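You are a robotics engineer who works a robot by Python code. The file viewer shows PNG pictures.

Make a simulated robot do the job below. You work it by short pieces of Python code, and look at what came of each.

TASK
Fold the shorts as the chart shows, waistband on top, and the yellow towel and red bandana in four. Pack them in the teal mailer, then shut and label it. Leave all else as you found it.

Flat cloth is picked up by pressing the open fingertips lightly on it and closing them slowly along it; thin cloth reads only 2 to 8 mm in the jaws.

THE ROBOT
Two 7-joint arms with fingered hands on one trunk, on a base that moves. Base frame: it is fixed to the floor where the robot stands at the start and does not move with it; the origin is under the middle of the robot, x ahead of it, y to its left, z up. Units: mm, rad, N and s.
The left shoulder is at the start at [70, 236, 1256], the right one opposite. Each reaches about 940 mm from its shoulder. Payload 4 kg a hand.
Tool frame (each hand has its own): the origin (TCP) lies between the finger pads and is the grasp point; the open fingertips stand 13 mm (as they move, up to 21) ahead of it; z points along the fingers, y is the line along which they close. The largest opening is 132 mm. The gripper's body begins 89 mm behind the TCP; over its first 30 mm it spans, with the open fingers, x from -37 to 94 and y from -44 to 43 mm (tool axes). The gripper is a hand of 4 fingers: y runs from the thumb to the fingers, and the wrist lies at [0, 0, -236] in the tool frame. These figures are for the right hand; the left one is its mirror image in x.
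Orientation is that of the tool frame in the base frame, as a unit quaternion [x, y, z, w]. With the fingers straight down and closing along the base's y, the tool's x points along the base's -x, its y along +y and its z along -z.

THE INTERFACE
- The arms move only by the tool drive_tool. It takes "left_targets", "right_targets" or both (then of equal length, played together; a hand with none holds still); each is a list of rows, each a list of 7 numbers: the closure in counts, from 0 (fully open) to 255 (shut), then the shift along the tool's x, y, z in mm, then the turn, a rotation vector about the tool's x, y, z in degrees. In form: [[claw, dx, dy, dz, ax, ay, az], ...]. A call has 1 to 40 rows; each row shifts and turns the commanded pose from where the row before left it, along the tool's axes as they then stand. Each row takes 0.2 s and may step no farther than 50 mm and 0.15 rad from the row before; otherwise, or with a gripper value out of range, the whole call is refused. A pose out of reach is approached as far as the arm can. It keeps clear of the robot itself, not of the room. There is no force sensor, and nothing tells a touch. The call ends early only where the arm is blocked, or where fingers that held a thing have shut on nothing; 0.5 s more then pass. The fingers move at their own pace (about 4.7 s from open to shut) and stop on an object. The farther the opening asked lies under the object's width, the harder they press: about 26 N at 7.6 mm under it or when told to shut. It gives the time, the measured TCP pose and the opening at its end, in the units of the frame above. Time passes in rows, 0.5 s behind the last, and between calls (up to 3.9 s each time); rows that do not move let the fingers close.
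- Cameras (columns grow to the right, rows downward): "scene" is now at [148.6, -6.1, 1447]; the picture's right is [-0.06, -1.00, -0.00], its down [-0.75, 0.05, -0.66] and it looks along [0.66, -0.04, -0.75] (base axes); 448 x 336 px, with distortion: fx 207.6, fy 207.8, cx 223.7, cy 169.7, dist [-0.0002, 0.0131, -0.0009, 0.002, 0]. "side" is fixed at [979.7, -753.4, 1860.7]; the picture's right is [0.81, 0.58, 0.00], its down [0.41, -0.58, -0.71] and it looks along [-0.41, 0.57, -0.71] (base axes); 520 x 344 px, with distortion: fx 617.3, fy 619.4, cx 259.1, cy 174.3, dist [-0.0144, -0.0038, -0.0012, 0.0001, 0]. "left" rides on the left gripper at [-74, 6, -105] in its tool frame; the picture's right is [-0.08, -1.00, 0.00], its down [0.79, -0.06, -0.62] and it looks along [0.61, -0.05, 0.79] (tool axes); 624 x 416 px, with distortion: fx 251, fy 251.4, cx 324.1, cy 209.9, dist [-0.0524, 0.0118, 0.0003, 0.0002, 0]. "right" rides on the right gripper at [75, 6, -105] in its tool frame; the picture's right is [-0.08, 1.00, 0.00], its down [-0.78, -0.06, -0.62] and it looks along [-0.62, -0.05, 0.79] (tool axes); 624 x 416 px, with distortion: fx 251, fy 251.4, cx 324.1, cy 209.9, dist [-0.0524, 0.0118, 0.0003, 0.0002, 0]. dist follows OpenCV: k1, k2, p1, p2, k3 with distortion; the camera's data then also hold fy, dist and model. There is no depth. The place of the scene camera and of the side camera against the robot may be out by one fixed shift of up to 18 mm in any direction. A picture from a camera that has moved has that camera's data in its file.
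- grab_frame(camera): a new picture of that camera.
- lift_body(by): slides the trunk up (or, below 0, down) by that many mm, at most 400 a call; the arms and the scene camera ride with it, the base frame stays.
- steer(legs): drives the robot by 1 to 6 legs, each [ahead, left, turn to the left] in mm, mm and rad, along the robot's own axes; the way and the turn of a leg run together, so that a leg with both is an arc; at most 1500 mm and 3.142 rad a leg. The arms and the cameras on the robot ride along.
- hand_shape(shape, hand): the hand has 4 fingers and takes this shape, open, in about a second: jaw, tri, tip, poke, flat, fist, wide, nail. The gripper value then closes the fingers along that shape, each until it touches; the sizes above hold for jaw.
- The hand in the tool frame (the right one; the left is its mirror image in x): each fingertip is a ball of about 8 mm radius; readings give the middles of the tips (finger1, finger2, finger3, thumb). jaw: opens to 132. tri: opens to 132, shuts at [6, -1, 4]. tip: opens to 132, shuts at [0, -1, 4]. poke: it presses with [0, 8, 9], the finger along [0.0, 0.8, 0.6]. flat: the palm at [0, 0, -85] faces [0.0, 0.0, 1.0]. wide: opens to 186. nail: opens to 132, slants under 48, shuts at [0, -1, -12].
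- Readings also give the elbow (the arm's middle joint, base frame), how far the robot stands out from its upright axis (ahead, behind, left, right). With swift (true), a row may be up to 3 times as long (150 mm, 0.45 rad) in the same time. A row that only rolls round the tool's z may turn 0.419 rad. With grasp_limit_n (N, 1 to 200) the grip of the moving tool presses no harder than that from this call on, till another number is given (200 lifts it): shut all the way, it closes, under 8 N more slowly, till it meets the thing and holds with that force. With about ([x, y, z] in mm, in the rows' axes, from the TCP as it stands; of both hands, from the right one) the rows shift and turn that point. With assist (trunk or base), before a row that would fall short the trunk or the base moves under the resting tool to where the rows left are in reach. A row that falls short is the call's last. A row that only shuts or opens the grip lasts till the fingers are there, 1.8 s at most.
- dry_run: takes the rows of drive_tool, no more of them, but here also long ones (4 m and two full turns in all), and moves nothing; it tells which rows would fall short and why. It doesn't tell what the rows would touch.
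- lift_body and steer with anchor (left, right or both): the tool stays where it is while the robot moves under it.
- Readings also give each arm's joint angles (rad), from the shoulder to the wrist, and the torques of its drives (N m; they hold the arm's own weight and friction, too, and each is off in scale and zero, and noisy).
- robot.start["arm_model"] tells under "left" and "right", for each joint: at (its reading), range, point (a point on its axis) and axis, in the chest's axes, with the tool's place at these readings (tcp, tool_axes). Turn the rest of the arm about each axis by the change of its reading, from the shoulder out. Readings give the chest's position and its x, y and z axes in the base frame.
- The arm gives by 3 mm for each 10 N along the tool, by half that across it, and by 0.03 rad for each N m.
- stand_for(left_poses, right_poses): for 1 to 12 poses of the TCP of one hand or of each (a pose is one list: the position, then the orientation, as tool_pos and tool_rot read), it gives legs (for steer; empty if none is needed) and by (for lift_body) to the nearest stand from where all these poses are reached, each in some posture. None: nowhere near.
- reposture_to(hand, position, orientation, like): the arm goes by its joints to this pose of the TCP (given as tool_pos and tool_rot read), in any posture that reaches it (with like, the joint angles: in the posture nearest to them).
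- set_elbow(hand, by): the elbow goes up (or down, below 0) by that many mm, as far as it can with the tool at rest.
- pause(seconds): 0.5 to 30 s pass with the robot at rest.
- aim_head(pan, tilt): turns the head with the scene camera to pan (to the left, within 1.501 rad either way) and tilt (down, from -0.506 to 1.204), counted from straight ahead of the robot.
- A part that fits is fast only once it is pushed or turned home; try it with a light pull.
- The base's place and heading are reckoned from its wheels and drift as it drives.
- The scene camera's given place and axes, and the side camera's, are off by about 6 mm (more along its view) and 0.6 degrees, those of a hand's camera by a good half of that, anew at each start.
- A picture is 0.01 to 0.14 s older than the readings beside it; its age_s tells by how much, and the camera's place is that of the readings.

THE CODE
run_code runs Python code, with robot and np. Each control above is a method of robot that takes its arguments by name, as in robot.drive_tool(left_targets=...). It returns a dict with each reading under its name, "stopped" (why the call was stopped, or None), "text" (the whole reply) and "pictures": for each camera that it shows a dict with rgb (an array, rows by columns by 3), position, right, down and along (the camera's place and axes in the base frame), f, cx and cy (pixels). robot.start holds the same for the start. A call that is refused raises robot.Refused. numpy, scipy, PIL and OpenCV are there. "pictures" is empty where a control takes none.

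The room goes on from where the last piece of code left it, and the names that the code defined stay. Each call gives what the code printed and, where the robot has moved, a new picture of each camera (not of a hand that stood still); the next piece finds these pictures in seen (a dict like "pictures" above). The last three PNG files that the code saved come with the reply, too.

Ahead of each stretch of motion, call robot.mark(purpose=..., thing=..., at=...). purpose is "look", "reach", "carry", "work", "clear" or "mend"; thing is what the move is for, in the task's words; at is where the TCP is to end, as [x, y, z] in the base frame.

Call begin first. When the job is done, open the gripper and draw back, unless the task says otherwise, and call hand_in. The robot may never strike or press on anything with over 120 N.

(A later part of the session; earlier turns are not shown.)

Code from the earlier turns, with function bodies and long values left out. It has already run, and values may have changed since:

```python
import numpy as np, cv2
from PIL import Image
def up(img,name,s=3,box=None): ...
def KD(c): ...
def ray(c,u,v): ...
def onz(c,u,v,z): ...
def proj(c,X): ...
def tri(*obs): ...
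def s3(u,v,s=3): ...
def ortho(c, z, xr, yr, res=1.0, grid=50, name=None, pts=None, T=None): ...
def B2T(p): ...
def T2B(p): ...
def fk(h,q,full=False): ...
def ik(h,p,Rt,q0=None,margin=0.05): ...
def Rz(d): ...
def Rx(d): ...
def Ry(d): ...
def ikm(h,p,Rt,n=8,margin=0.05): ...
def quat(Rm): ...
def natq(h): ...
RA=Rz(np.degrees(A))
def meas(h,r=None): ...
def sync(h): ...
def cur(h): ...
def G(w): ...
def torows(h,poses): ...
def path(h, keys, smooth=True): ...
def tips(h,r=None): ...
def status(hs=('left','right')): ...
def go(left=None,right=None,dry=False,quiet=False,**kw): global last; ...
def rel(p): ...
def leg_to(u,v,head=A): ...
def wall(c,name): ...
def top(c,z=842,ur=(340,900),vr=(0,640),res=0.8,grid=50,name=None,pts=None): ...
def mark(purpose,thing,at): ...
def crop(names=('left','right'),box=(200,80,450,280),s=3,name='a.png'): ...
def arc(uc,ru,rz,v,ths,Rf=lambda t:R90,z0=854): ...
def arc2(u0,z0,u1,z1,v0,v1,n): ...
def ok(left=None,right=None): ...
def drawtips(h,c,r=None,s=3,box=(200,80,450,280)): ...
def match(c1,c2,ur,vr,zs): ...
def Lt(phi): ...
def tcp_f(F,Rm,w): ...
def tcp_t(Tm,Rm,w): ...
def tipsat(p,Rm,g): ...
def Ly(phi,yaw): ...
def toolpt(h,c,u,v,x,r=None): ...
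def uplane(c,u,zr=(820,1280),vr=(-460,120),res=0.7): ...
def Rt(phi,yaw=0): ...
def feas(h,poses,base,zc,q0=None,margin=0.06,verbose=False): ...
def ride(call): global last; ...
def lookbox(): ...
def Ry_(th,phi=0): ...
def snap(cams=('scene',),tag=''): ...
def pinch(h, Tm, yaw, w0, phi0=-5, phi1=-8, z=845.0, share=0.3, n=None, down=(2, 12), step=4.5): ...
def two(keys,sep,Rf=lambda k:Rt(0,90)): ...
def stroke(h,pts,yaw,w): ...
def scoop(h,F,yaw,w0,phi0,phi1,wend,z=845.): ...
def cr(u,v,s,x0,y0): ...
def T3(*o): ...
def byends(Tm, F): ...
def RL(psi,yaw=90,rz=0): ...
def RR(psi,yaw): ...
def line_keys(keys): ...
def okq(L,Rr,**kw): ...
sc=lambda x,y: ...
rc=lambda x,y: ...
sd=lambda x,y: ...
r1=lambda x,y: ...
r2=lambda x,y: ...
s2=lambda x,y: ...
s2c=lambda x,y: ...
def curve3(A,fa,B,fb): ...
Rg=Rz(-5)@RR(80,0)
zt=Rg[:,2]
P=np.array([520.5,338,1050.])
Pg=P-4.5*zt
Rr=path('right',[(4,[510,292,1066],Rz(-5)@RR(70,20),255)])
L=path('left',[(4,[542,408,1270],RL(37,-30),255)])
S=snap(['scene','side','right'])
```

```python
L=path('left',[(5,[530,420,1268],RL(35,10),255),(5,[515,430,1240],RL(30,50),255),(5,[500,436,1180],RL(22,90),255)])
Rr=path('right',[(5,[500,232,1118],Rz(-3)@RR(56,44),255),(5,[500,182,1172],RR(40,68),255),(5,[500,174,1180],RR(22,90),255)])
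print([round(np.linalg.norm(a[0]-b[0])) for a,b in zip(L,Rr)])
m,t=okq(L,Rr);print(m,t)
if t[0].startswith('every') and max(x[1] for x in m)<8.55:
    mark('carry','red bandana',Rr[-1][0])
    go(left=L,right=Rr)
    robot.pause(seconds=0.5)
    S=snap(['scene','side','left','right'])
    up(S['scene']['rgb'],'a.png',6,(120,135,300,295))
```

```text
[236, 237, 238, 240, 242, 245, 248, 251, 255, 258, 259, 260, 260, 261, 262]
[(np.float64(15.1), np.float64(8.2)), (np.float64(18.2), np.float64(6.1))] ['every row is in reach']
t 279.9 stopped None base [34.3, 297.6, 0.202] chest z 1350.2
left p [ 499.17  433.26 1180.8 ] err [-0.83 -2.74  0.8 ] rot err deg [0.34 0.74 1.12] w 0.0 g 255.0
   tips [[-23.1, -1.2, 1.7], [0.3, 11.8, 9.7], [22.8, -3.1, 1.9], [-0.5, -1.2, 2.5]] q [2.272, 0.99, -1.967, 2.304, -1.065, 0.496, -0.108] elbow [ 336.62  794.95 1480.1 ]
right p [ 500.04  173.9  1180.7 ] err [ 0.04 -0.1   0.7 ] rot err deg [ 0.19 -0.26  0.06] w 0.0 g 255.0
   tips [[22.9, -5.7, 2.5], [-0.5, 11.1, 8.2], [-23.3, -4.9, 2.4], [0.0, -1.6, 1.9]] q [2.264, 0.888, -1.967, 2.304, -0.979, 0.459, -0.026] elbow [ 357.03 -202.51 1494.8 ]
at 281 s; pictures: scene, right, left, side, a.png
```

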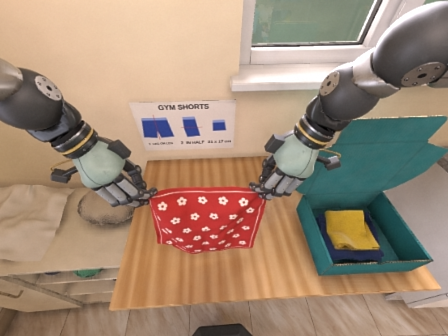

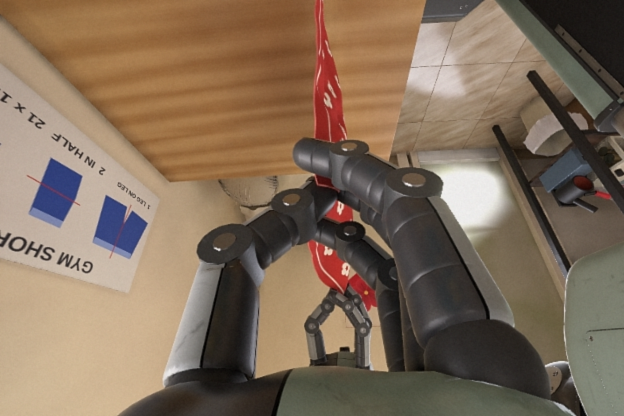

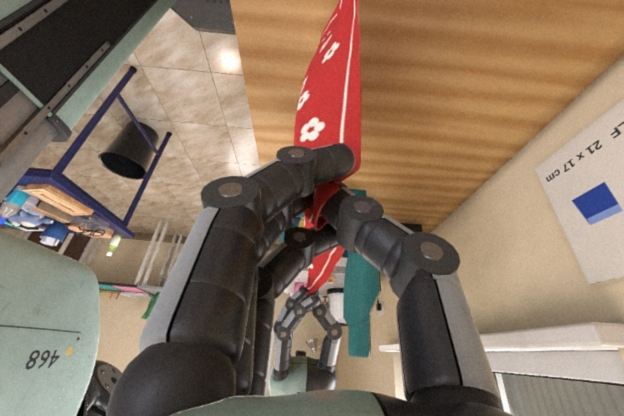

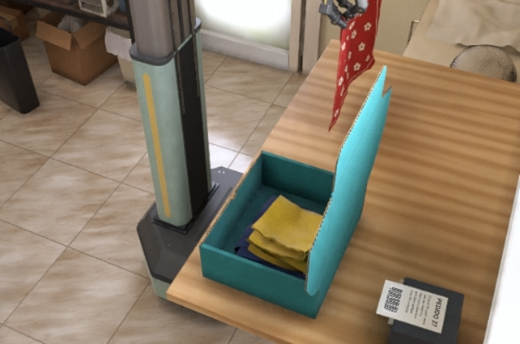

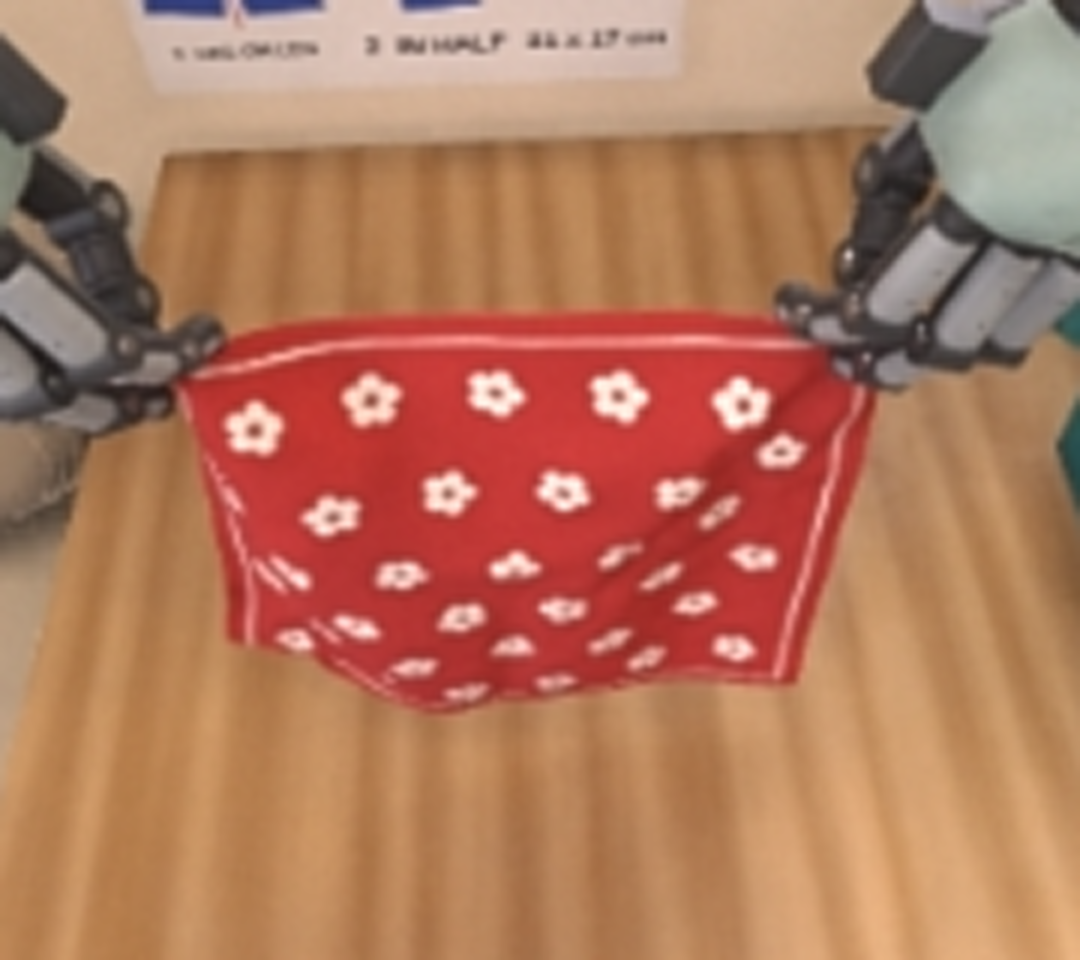

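```python
S=snap(['scene','side','left','right'])
up(S['scene']['rgb'],'a.png',8,(140,170,280,270))
up(S['side']['rgb'],'b.png',8,(305,0,400,145))
a=cv2.resize(S['left']['rgb'][120:330,270:400],None,fx=5,fy=5,interpolation=cv2.INTER_CUBIC);b=cv2.resize(S['right']['rgb'][120:330,270:400],None,fx=5,fy=5,interpolation=cv2.INTER_CUBIC)
Image.fromarray(np.hstack([a,b])).save('c.png')
print(T3((S['scene'],120+797/6-.5,135+686/6-.5),(S['side'],330.7,131)))
```

```text
(array([498.58, 173.08, 864.15]), [6.2, 6.2])
at 281 s; pictures: a.png, b.png, c.png
```

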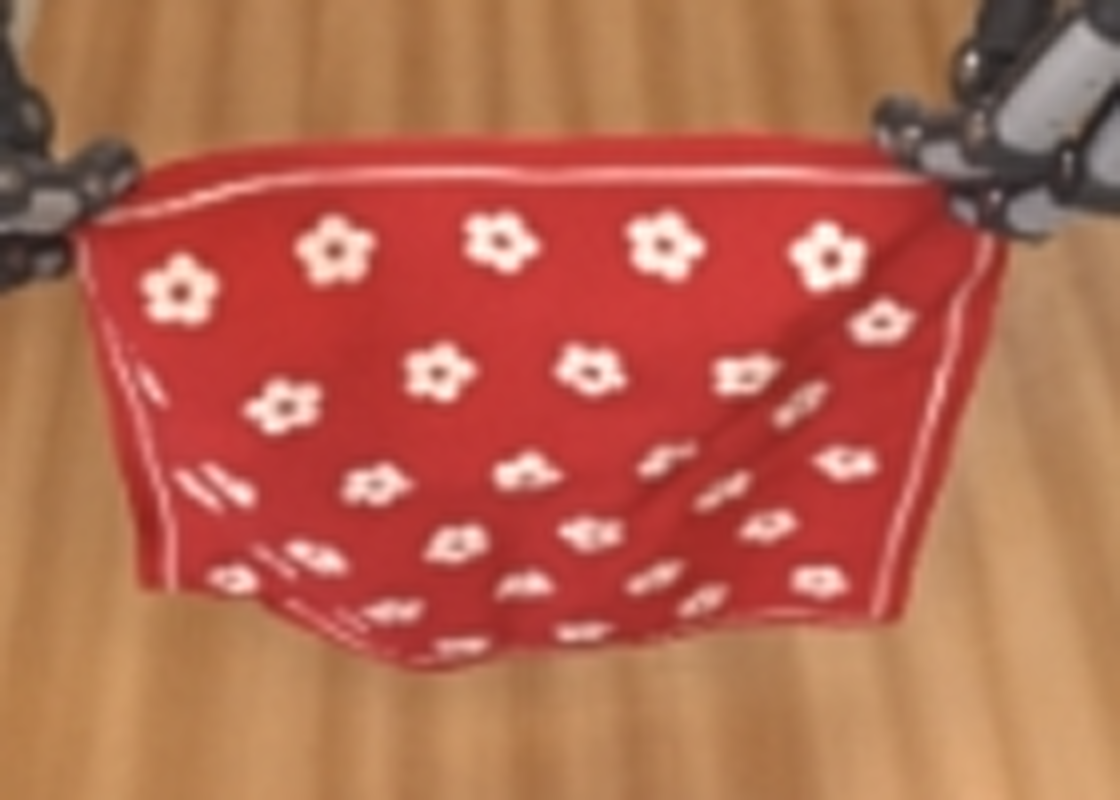

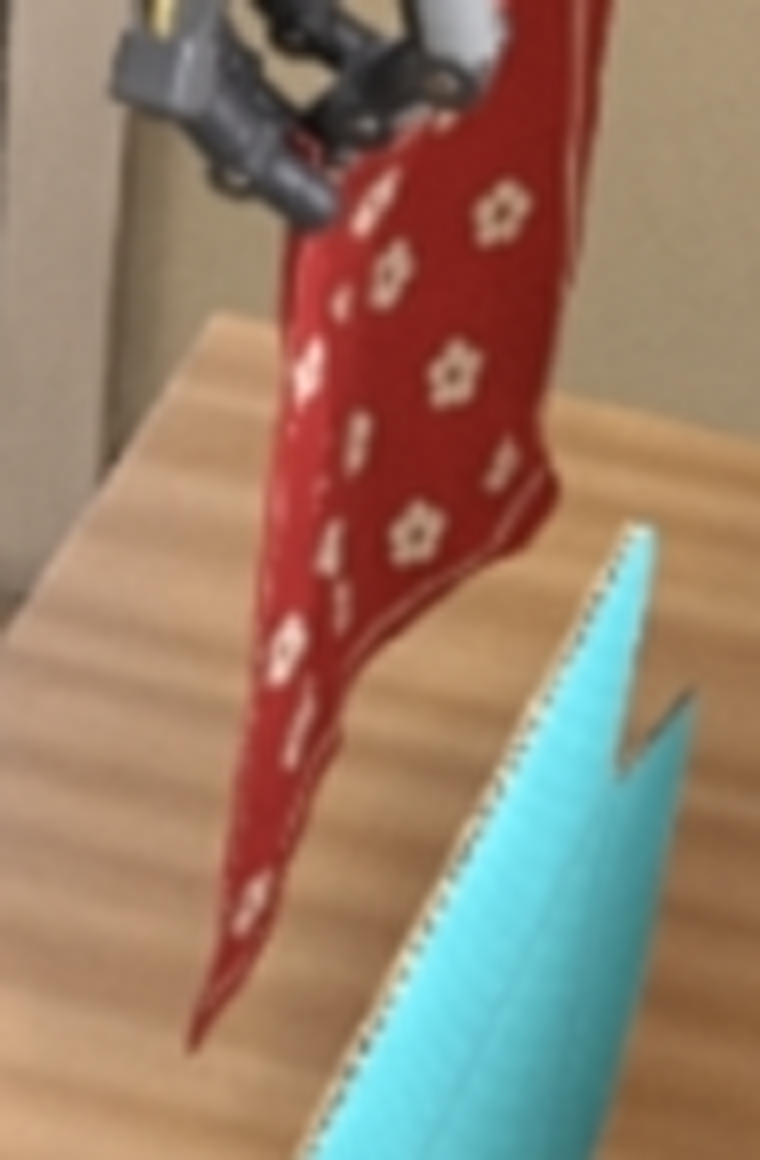

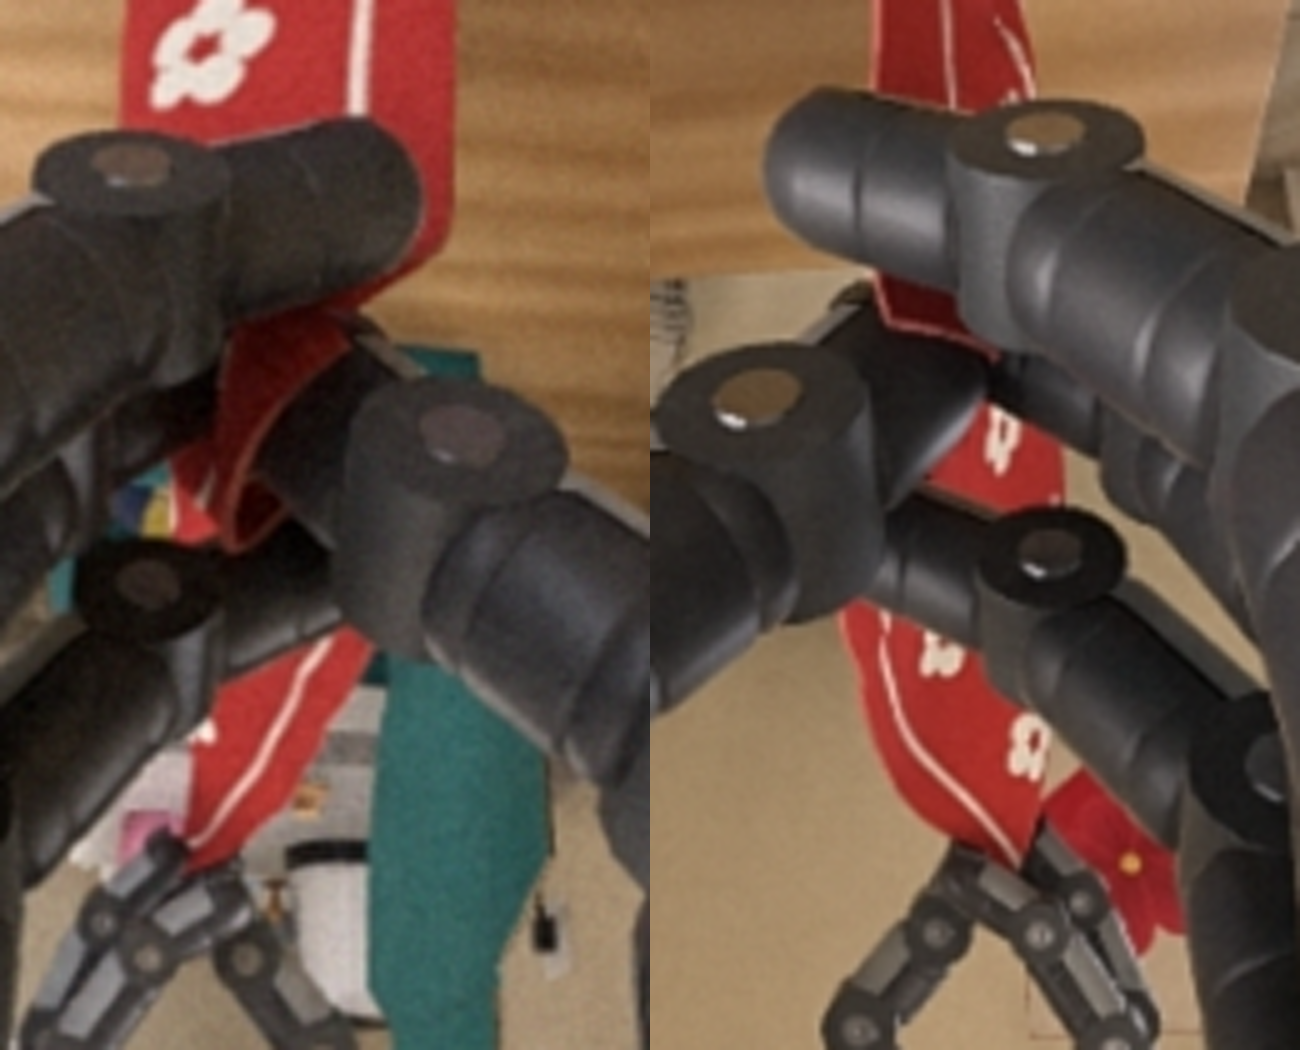

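```python
def onu(c,x,y,u):
    o,d=ray(c,x,y);o=B2T(o);d=RA.T@d;return (o+d*(u-o[0])/d[0]).round(1)
def onv(c,x,y,v):
    o,d=ray(c,x,y);o=B2T(o);d=RA.T@d;return (o+d*(v-o[1])/d[1]).round(1)
sx=lambda x,y:(S['scene'],140+x/8-.5+3,170+y/8-.5+1.5)
sd=lambda x,y:(S['side'],305+x/8-.5,y/8-.5)
print('BR',T3(sx(900,622),sd(191,1056)),onv(*sd(191,1056),168))
print('BL',T3(sx(140,590),sd(560,492)),onv(*sd(560,492),440))
for p in [(180,292),(335,250),(500,241),(665,245),(829,257),(880,322),(845,463),(818,580),(900,622),(140,590),(560,135)]: print(p,onu(*sx(*p),503))
print('pinch R px',(proj(S['side'],T2B([500,175.5,1176]))-[305,0]+.5)*8, 'scene',(proj(S['scene'],T2B([500,175.5,1176]))-[143,171.5]+.5)*8,(proj(S['scene'],T2B([499,431,1176]))-[143,171.5]+.5)*8)
```

```text
BR (array([495.95, 164.79, 868.51]), [5.4, 5.4]) [500.4 168.  869.1]
BL (array([520.78, 470.11, 885.34]), [5.2, 5.2]) [531.2 440.  910.1]
(180, 292) [ 503.   399.1 1125.7]
(335, 250) [ 503.   352.  1143.3]
(500, 241) [ 503.   305.6 1143.6]
(665, 245) [ 503.   258.8 1137.1]
(829, 257) [ 503.   210.7 1126.1]
(880, 322) [ 503.   191.6 1087. ]
(845, 463) [503.  194.  990.1]
(818, 580) [503.  195.7 886.1]
(900, 622) [503.  156.8 835.4]
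(140, 590) [503.  458.2 916.1]
(560, 135) [ 503.   286.7 1192. ]
pinch R px [[292.22 149.21]] scene [[975.34 158.82]] [[ 15.4  210.61]]
at 281 s; pictures: none, as the robot has not moved
```

```python
def two2(keys):
    # n,u,vR,sep,z,psi,phi,g,(dL u, dL z)
    L=[];Rr=[]
    for n,u,v,sep,z,psi,phi,g,dl in keys:
        L.append((n,[u+dl[0],v+sep,z+dl[1]],Rx(-psi)@Rt(phi,90),g));Rr.append((n,[u,v,z],Rx(psi)@Rt(phi,90),g))
    return path('left',L),path('right',Rr)
L,Rr=two2([(4,480,196,274,1156,16,0,255,(0,-8)),(3,540,200,276,1126,10,0,255,(0,-9)),(3,608,200,276,1070,4,0,255,(0,-10)),(3,650,200,276,996,0,0,255,(0,-10))])
m,t=okq(L,Rr);print(m,t)
if t[0].startswith('every'):
    mark('work','red bandana',Rr[-1][0])
    go(left=L,right=Rr)
    S=snap(['scene','side','left','right'])
    up(S['scene']['rgb'],'a.png',7,(130,130,290,270))
    up(S['side']['rgb'],'b.png',6,(290,10,460,170))
```

```text
[(np.float64(31.2), np.float64(2.0)), (np.float64(31.0), np.float64(2.0))] ['every row is in reach']
t 283.9 stopped None base [34.4, 297.6, 0.202] chest z 1350.0
left p [647.1 475.8 984.8] err [-2.9 -0.2 -1.2] rot err deg [-0.01  0.73  0.7 ] w 0.0 g 255.0
   tips [[-23.1, -1.2, 1.7], [0.3, 11.8, 9.7], [22.9, -4.5, 1.4], [-0.5, -1.2, 2.5]] q [1.859, 0.511, -2.18, 1.67, -1.091, 0.213, -0.428] elbow [ 472.4   667.38 1423.  ]
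right p [650.74 201.35 995.7 ] err [ 0.74  1.35 -0.3 ] rot err deg [-0.07  0.09  0.13] w 0.0 g 255.0
   tips [[22.9, -5.7, 2.5], [-0.5, 11.1, 8.2], [-23.3, -4.9, 2.4], [0.0, -1.6, 1.9]] q [1.911, 0.229, -2.225, 1.6, -0.988, 0.311, -0.22] elbow [ 494.28   -5.21 1446.9 ]
at 284 s; pictures: scene, right, left, side, a.png, b.png
```

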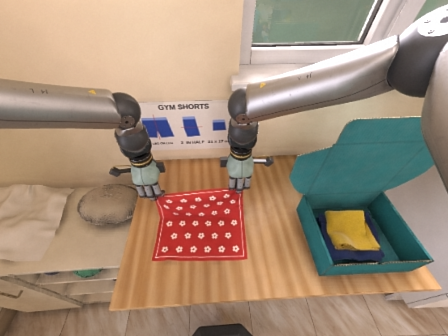

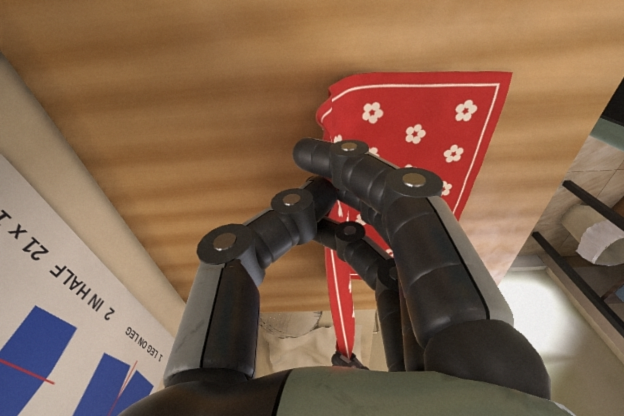

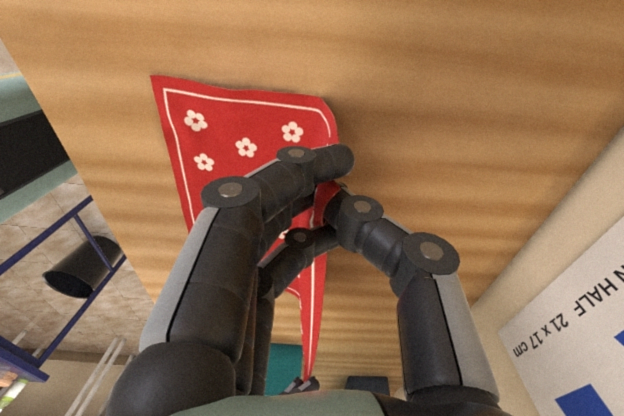

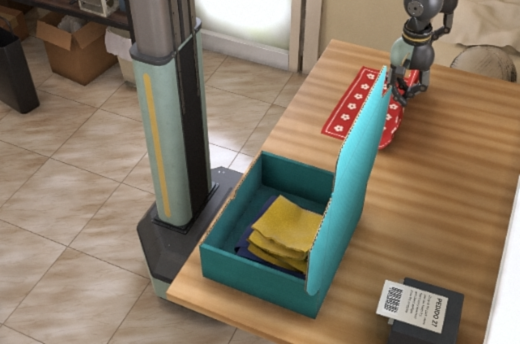

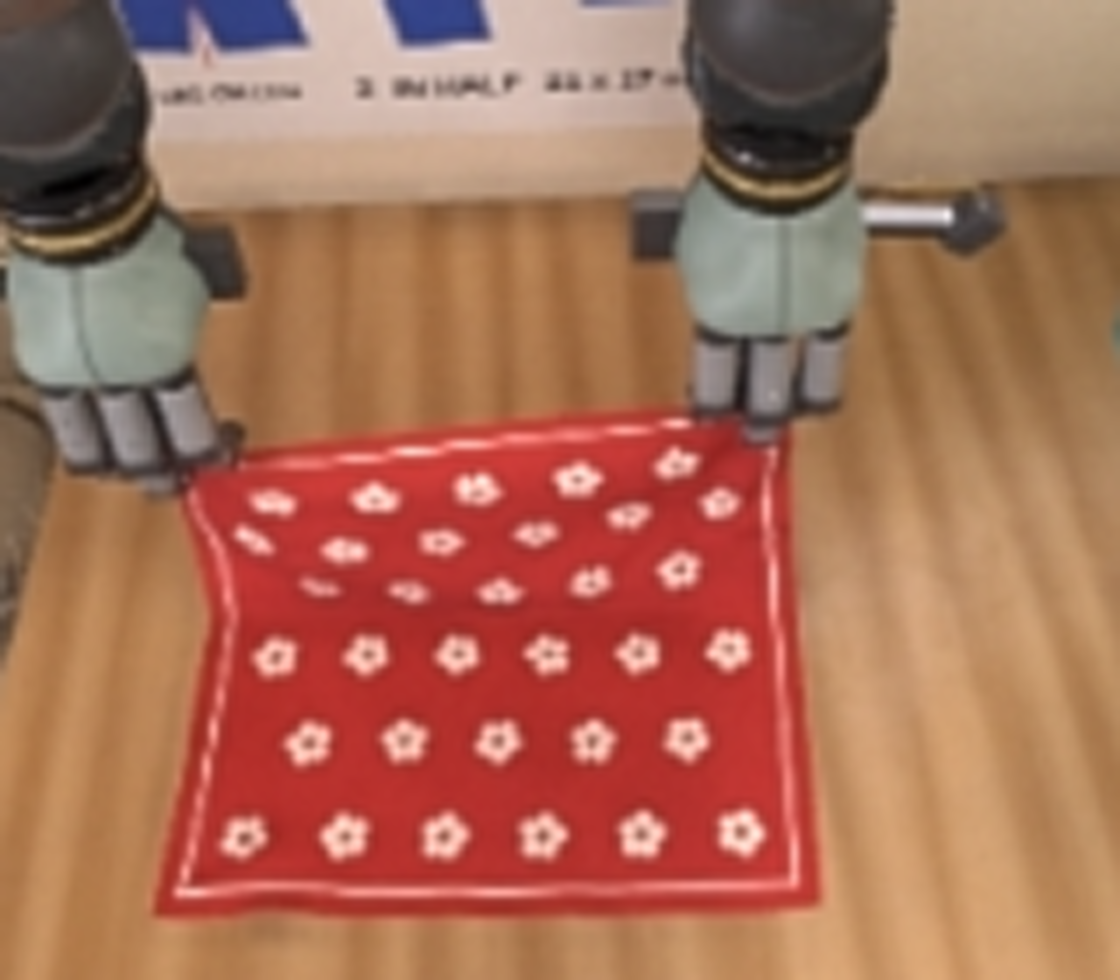

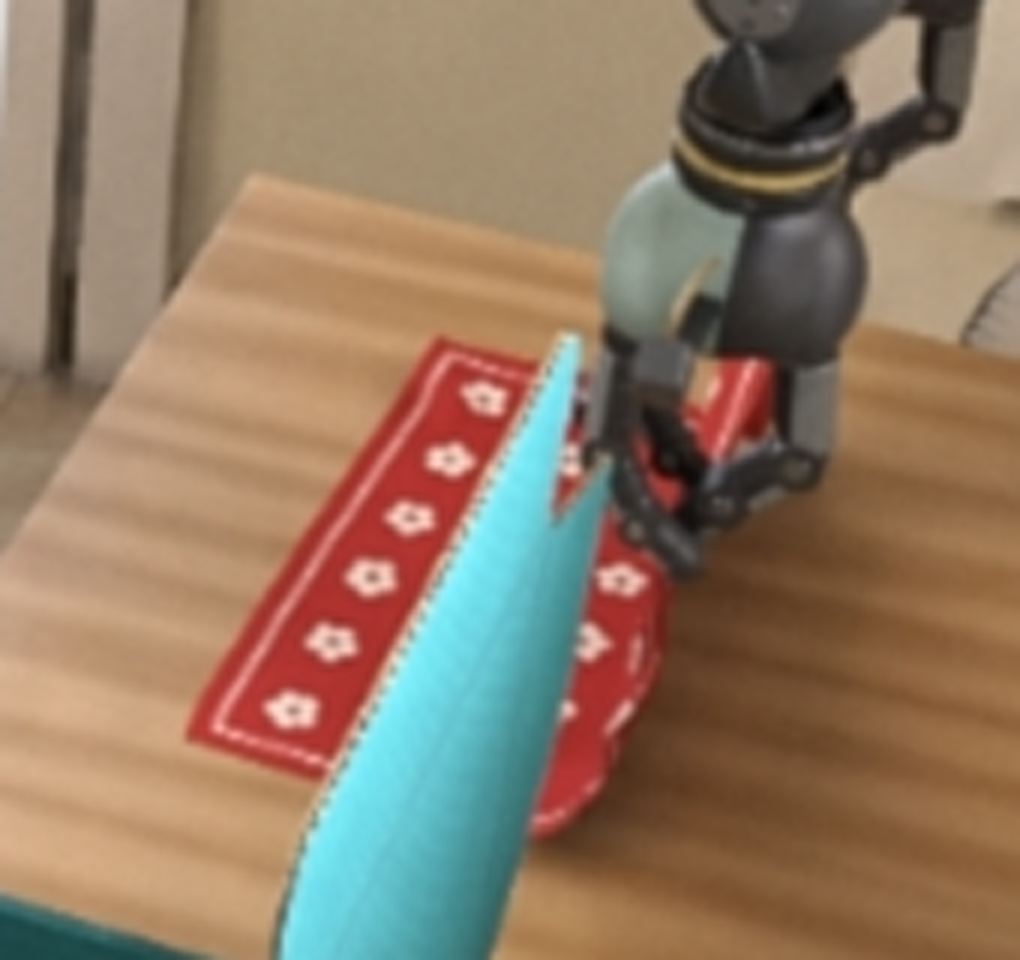

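```python
def onzT(c,x,y,z):
    o,d=ray(c,x,y);o=B2T(o);d=RA.T@d;return (o+d*(z-o[2])/d[2]).round(1)
print('R near',onzT(S['right'],512.5,72,841),'R edge',onzT(S['right'],400,72,841),onzT(S['right'],460,215,841))
print('L near',onzT(S['left'],150,75,841),'L edge',onzT(S['left'],260,92,841),onzT(S['left'],190,230,841))
print('scene',onzT(S['scene'],130+153/7-.5,130+917/7-.5,841),onzT(S['scene'],130+822/7-.5,130+906/7-.5,841))
a=cv2.resize(S['left']['rgb'][120:270,270:400],None,fx=5,fy=5,interpolation=cv2.INTER_CUBIC);b=cv2.resize(S['right']['rgb'][120:270,270:400],None,fx=5,fy=5,interpolation=cv2.INTER_CUBIC)
Image.fromarray(np.hstack([a,b])).save('c.png')
```

```text
R near [468.1 178.7 841. ] R edge [575.5 172.7 841. ] [475.3 353.2 841. ]
L near [477.6 497.1 841. ] L edge [578.8 489.7 841. ] [467.7 302.4 841. ]
scene [484.7 500.4 841. ] [470.7 189.9 841. ]
at 284 s; pictures: c.png
```

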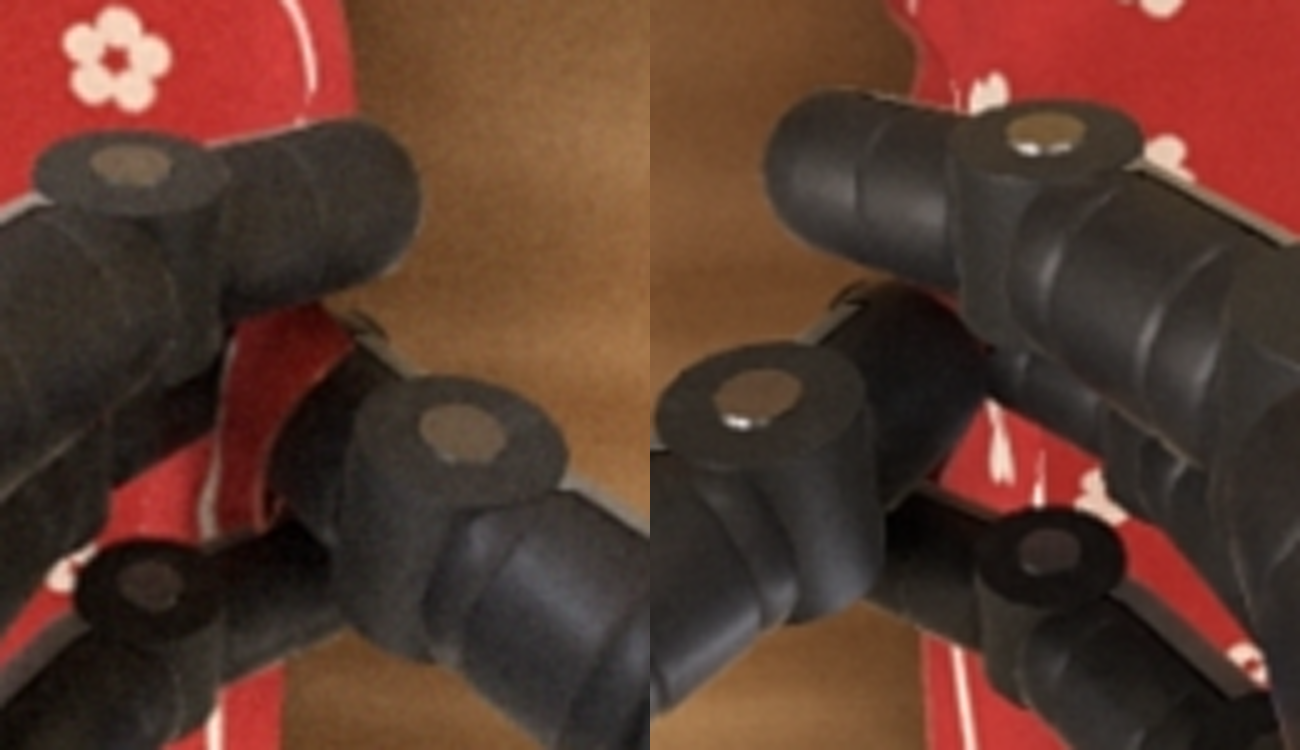

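```python
L,Rr=two2([(2,602,200,276,984,0,7,255,(8,-12)),(2,548,199,275,950,0,17,255,(14,-11)),(2,503,198,274,903,0,27,255,(19,-7)),(3,477,198,274,864,0,33,255,(23,0)),(1,477,198,274,864,0,33,255,(23,0))])
m,t=okq(L,Rr);print(m,t)
if t[0].startswith('every'):
    mark('work','red bandana',Rr[-1][0])
    go(left=L,right=Rr)
    S=snap(['scene','side','left','right'])
    up(S['scene']['rgb'],'a.png',7,(120,160,280,290))
    a=cv2.resize(S['left']['rgb'][60:300,230:450],None,fx=3,fy=3,interpolation=cv2.INTER_CUBIC);b=cv2.resize(S['right']['rgb'][60:300,200:420],None,fx=3,fy=3,interpolation=cv2.INTER_CUBIC)
    Image.fromarray(np.hstack([a,b])).save('c.png')
```

```text
[(np.float64(32.0), np.float64(5.0)), (np.float64(35.1), np.float64(5.0))] ['every row is in reach']
t 291.4 stopped None base [34.3, 297.6, 0.202] chest z 1351.0
left p [495.22 470.04 865.  ] err [-4.78 -1.96  1.  ] rot err deg [0.07 0.69 1.07] w 0.0 g 255.0
   tips [[-23.1, -1.2, 1.7], [0.3, 11.8, 9.7], [22.9, -4.5, 1.4], [-0.5, -1.2, 2.5]] q [1.353, 0.716, -2.234, 2.257, -0.799, -1.173, -0.297] elbow [ 432.58  730.05 1272.1 ]
right p [475.85 197.95 865.5 ] err [-1.15 -0.05  1.5 ] rot err deg [-0.24  0.23  0.23] w 0.0 g 255.0
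   tips [[22.9, -5.7, 2.5], [-0.5, 11.1, 8.2], [-22.8, -6.2, 2.0], [0.0, -1.6, 1.9]] q [1.496, -0.023, -2.407, 2.164, -1.312, -0.972, 0.77] elbow [ 507.63   77.71 1302.1 ]
at 291 s; pictures: scene, right, left, side, a.png, c.png
```

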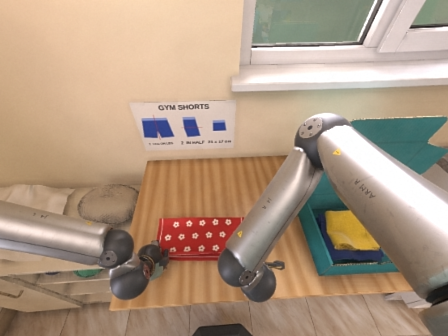

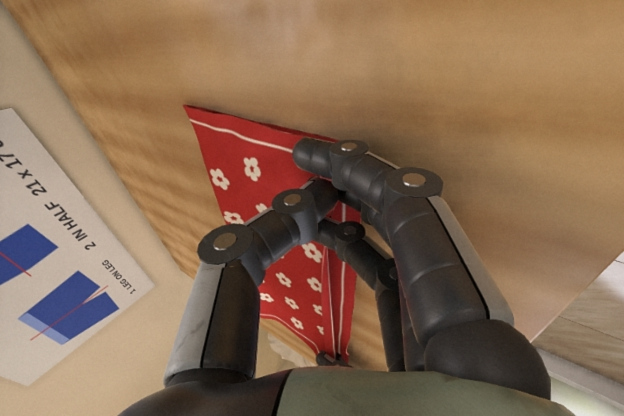

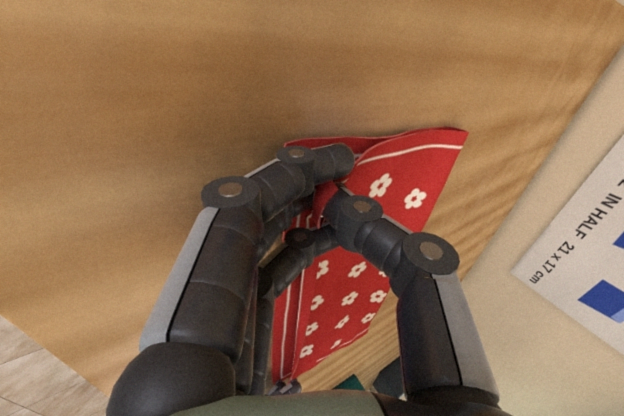

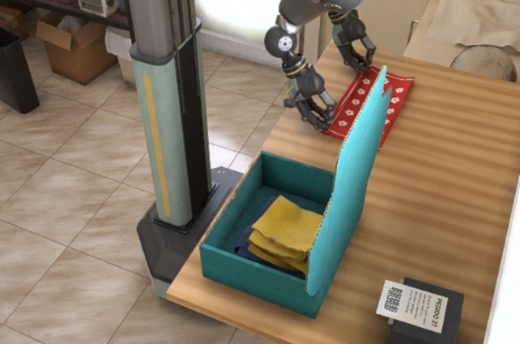

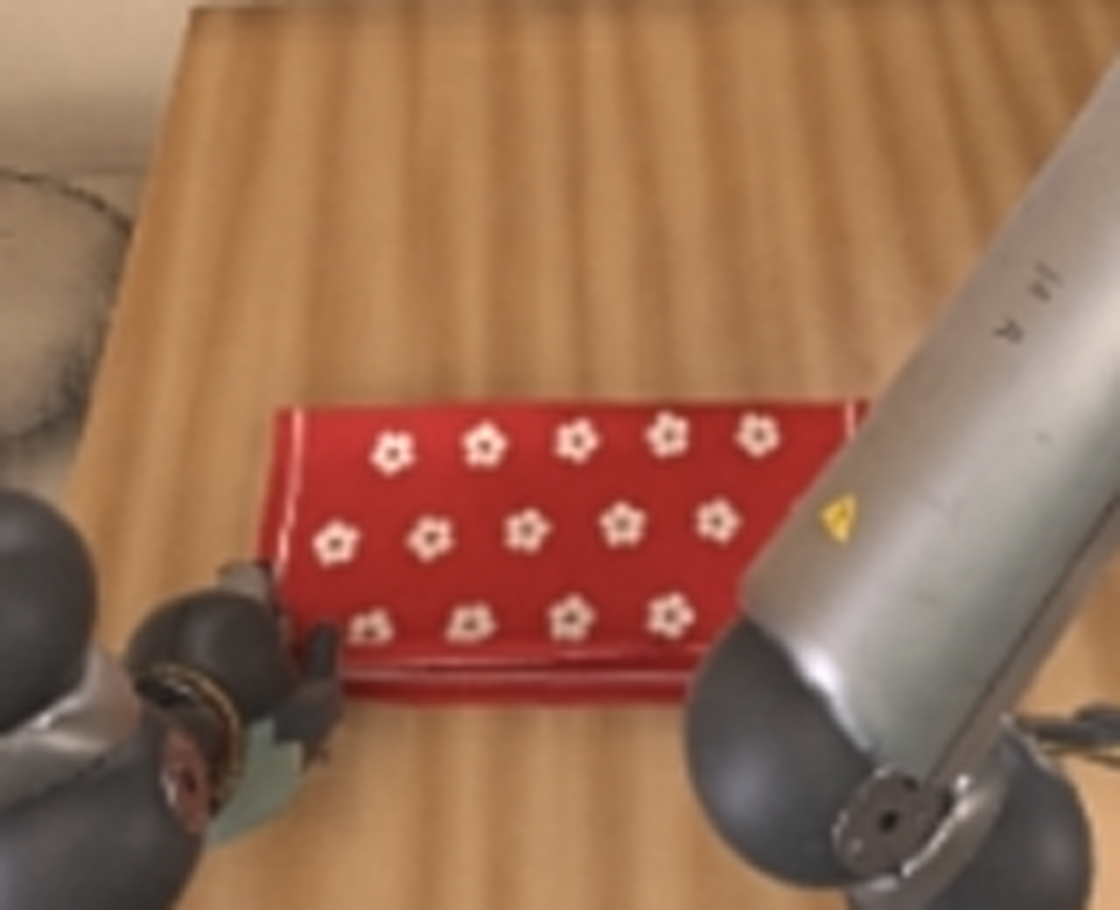

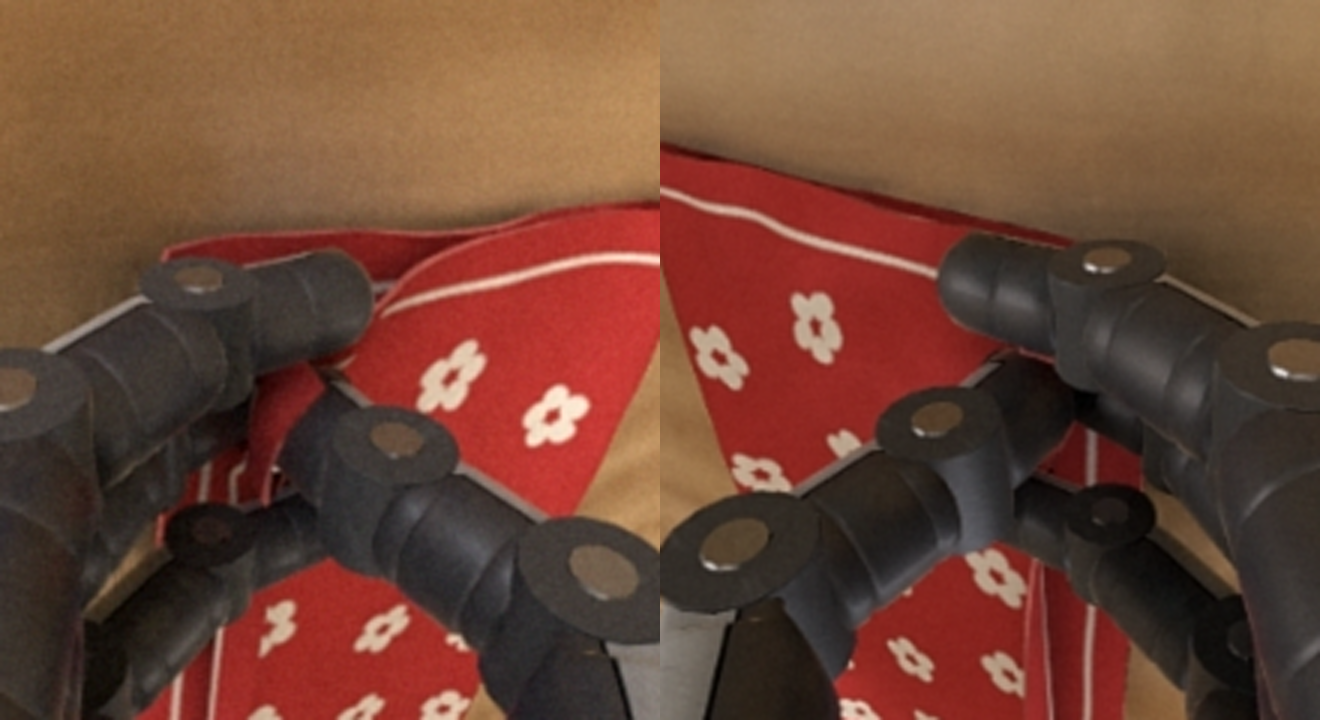

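```python
L,Rr=two2([(2,474,198,274,865,0,33,G(9),(23,0)),(2,464,198,275,867,0,33,G(20),(21,0)),(2,448,197,277,873,0,31,G(26),(19,0)),(2,440,190,290,915,0,22,G(30),(22,0)),(2,455,175,315,970,0,10,G(32),(25,0))])
m,t=okq(L,Rr);print(m,t)
if t[0].startswith('every'):
    mark('clear','red bandana',Rr[-1][0])
    go(left=L,right=Rr)
    S=snap(['scene','side','left','right'])
    a=top(S['left'],842,(430,700),(150,530),0.5,50);b=top(S['right'],842,(430,700),(150,530),0.5,50);print(type(a))
    up(S['scene']['rgb'],'a.png',7,(120,160,280,290))
```

```text
[(np.float64(32.4), np.float64(6.0)), (np.float64(32.4), np.float64(6.0))] ['every row is in reach']
t 294.5 stopped None base [34.3, 297.5, 0.202] chest z 1349.5
left p [475.99 487.55 970.9 ] err [-4.01 -2.45  0.9 ] rot err deg [-0.05  0.7   0.82] w 31.3 g 193.0
   tips [[-22.3, 23.8, 4.9], [-0.4, 23.9, 5.0], [23.0, 23.6, 6.3], [0.3, -24.7, 4.1]] q [1.693, 0.819, -2.0, 2.395, -1.272, -0.353, -0.024] elbow [ 422.25  754.48 1368.1 ]
right p [453.85 173.84 971.2 ] err [-1.15 -1.16  1.2 ] rot err deg [-0.11  0.15 -0.08] w 31.3 g 193.0
   tips [[23.6, 24.5, 4.5], [-0.5, 24.7, 4.5], [-22.9, 24.7, 5.3], [-0.2, -26.0, 3.9]] q [1.862, 0.356, -2.166, 2.391, -1.096, -0.312, 0.354] elbow [ 489.59  -47.24 1429.  ]
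<class 'numpy.ndarray'>
at 295 s; pictures: scene, right, left, side, a.png
```

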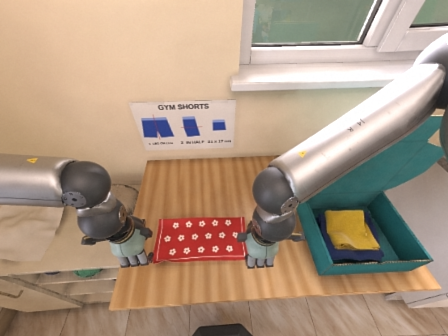

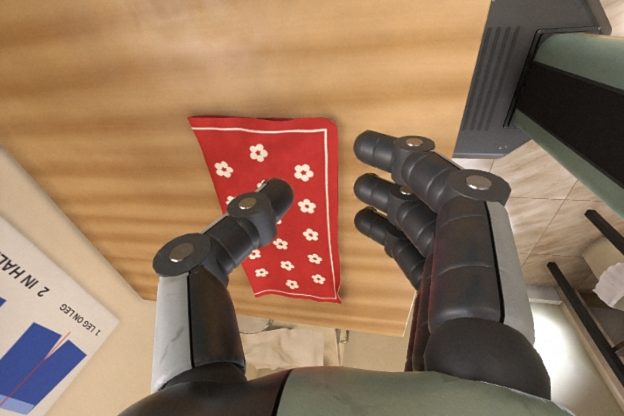

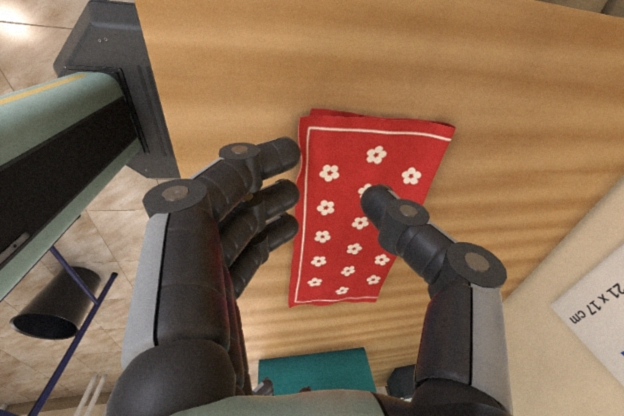

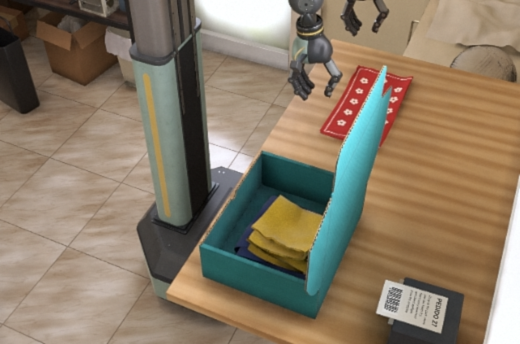

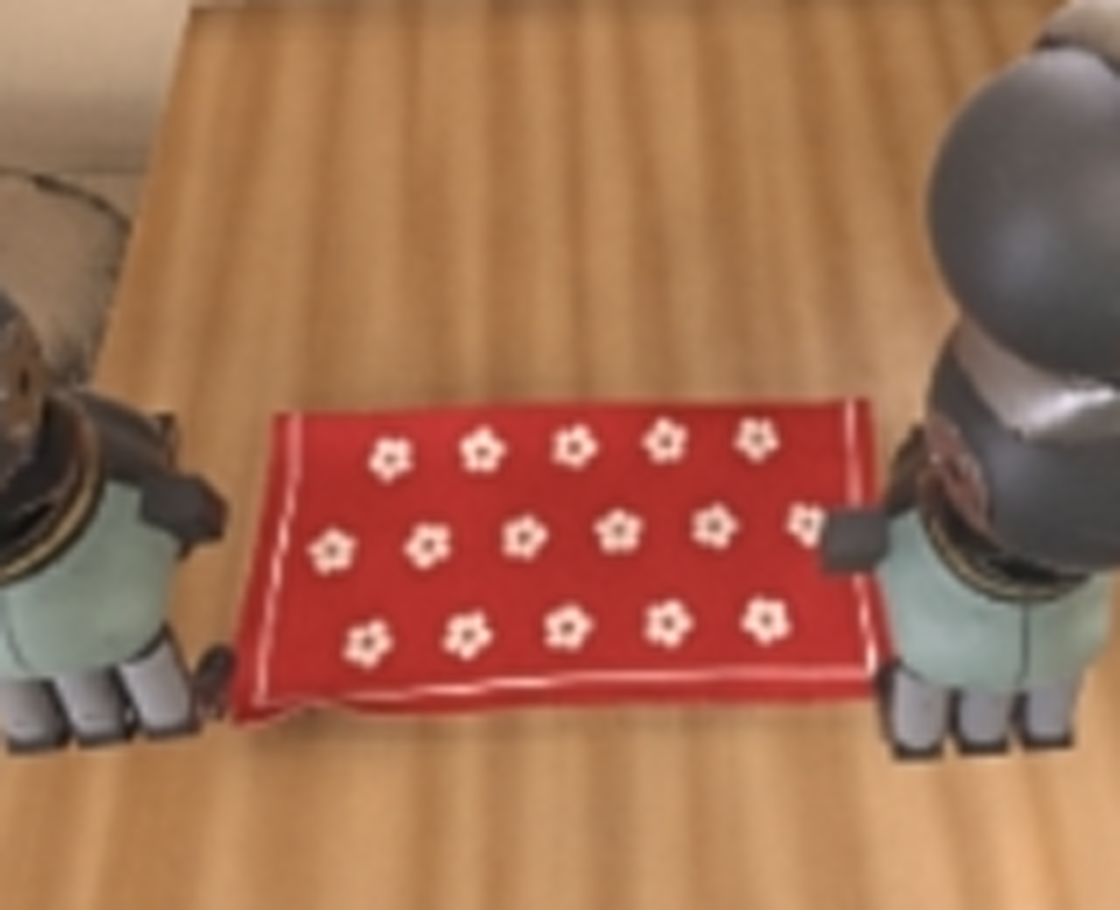

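```python
Image.fromarray(np.vstack([a,b])).save('a.png')
print('L',[onzT(S['left'],*p,843) for p in [(312,109),(300,118),(455,126),(385,116),(289,306),(378,300)]])
print('R',[onzT(S['right'],*p,843) for p in [(188,117),(337,119),(262,118),(341,303),(255,297)]])
```

```text
L [array([481.2, 495.9, 843. ]), array([470.7, 487.4, 843. ]), array([631.5, 486.7, 843. ]), array([551.8, 492.8, 843. ]), array([459.2, 178.3, 843. ]), array([617.6, 169.6, 843. ])]
R [array([619.6, 169.6, 843. ]), array([464. , 176.4, 843. ]), array([537.6, 173.5, 843. ]), array([471.7, 482.6, 843. ]), array([631.4, 496.3, 843. ])]
at 295 s; pictures: a.png
```

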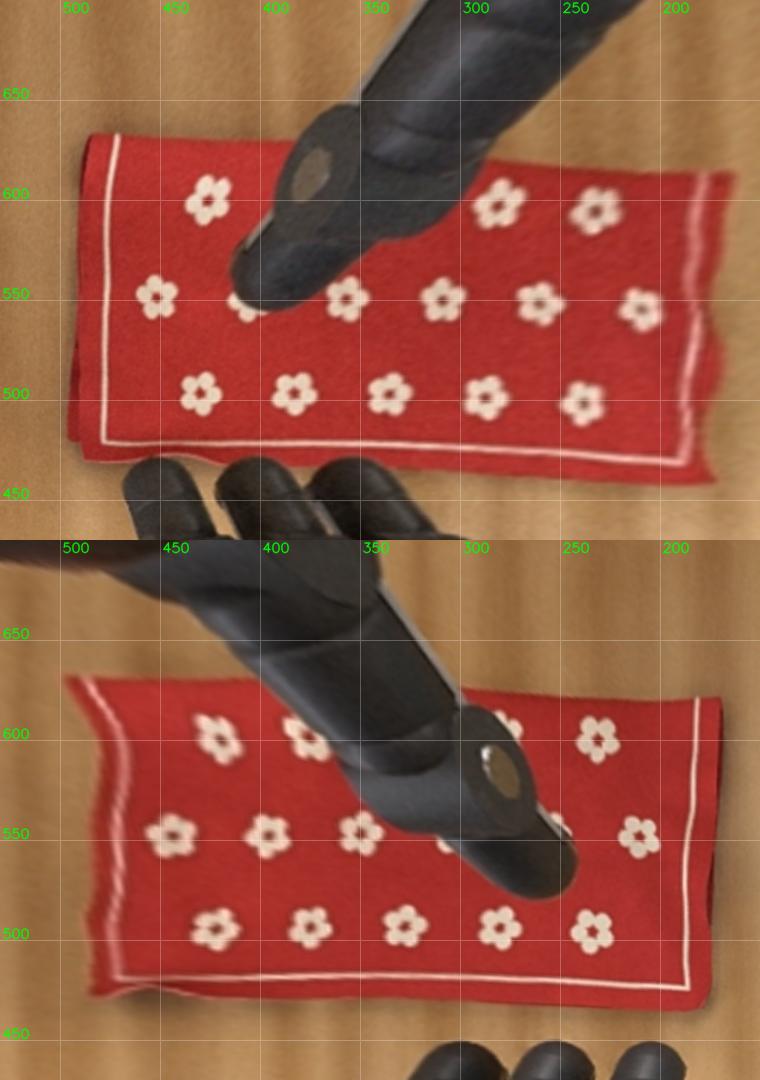

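```python
R0=Rt(-5,178);hov=tcp_t([552,502,880],R0,32)
L=path('left',[(4,[530,485,945],Rt(0,150),G(32)),(3,hov,R0,G(32))])
Rr=path('right',[(4,[470,70,1040],Rt(8,35),G(33)),(3,[490,10,1060],Rt(10,0),G(33))])
m,t=okq(L,Rr,swift=True);print(m,t)
if t[0].startswith('every'):
    mark('reach','red bandana',tcp_t([552,502,845],R0,32))
    go(left=L,right=Rr,swift=True,quiet=True)
    S=snap(['left']);Image.fromarray(top(S['left'],842,(450,660),(400,560),0.25,20)).save('a.png')
    P=pinch('left',(552,502),178,32)
    go(left=P,grasp_limit_n=10)
    S=snap(['scene','left'])
    up(S['left']['rgb'],'c.png',3,(150,40,520,330))
```

```text
[(np.float64(25.4), np.float64(15.2)), (np.float64(36.8), np.float64(13.8))] ['every row is in reach']
t 300.2 stopped None base [34.3, 297.5, 0.202] chest z 1350.8
left p [546.95 469.76 852.4 ] err [-3.98 -1.76  1.63] rot err deg [0.23 0.5  0.98] w 9.5 g 255.0
   tips [[-23.1, 9.1, 2.7], [-0.6, 10.8, 3.9], [23.7, 8.3, 3.4], [-0.3, -6.6, 0.3]] q [1.407, 0.749, -1.969, 1.829, -0.988, -0.166, 1.009] elbow [ 432.84  736.23 1294.  ]
at 300 s; pictures: scene, right, left, side, a.png, c.png
```

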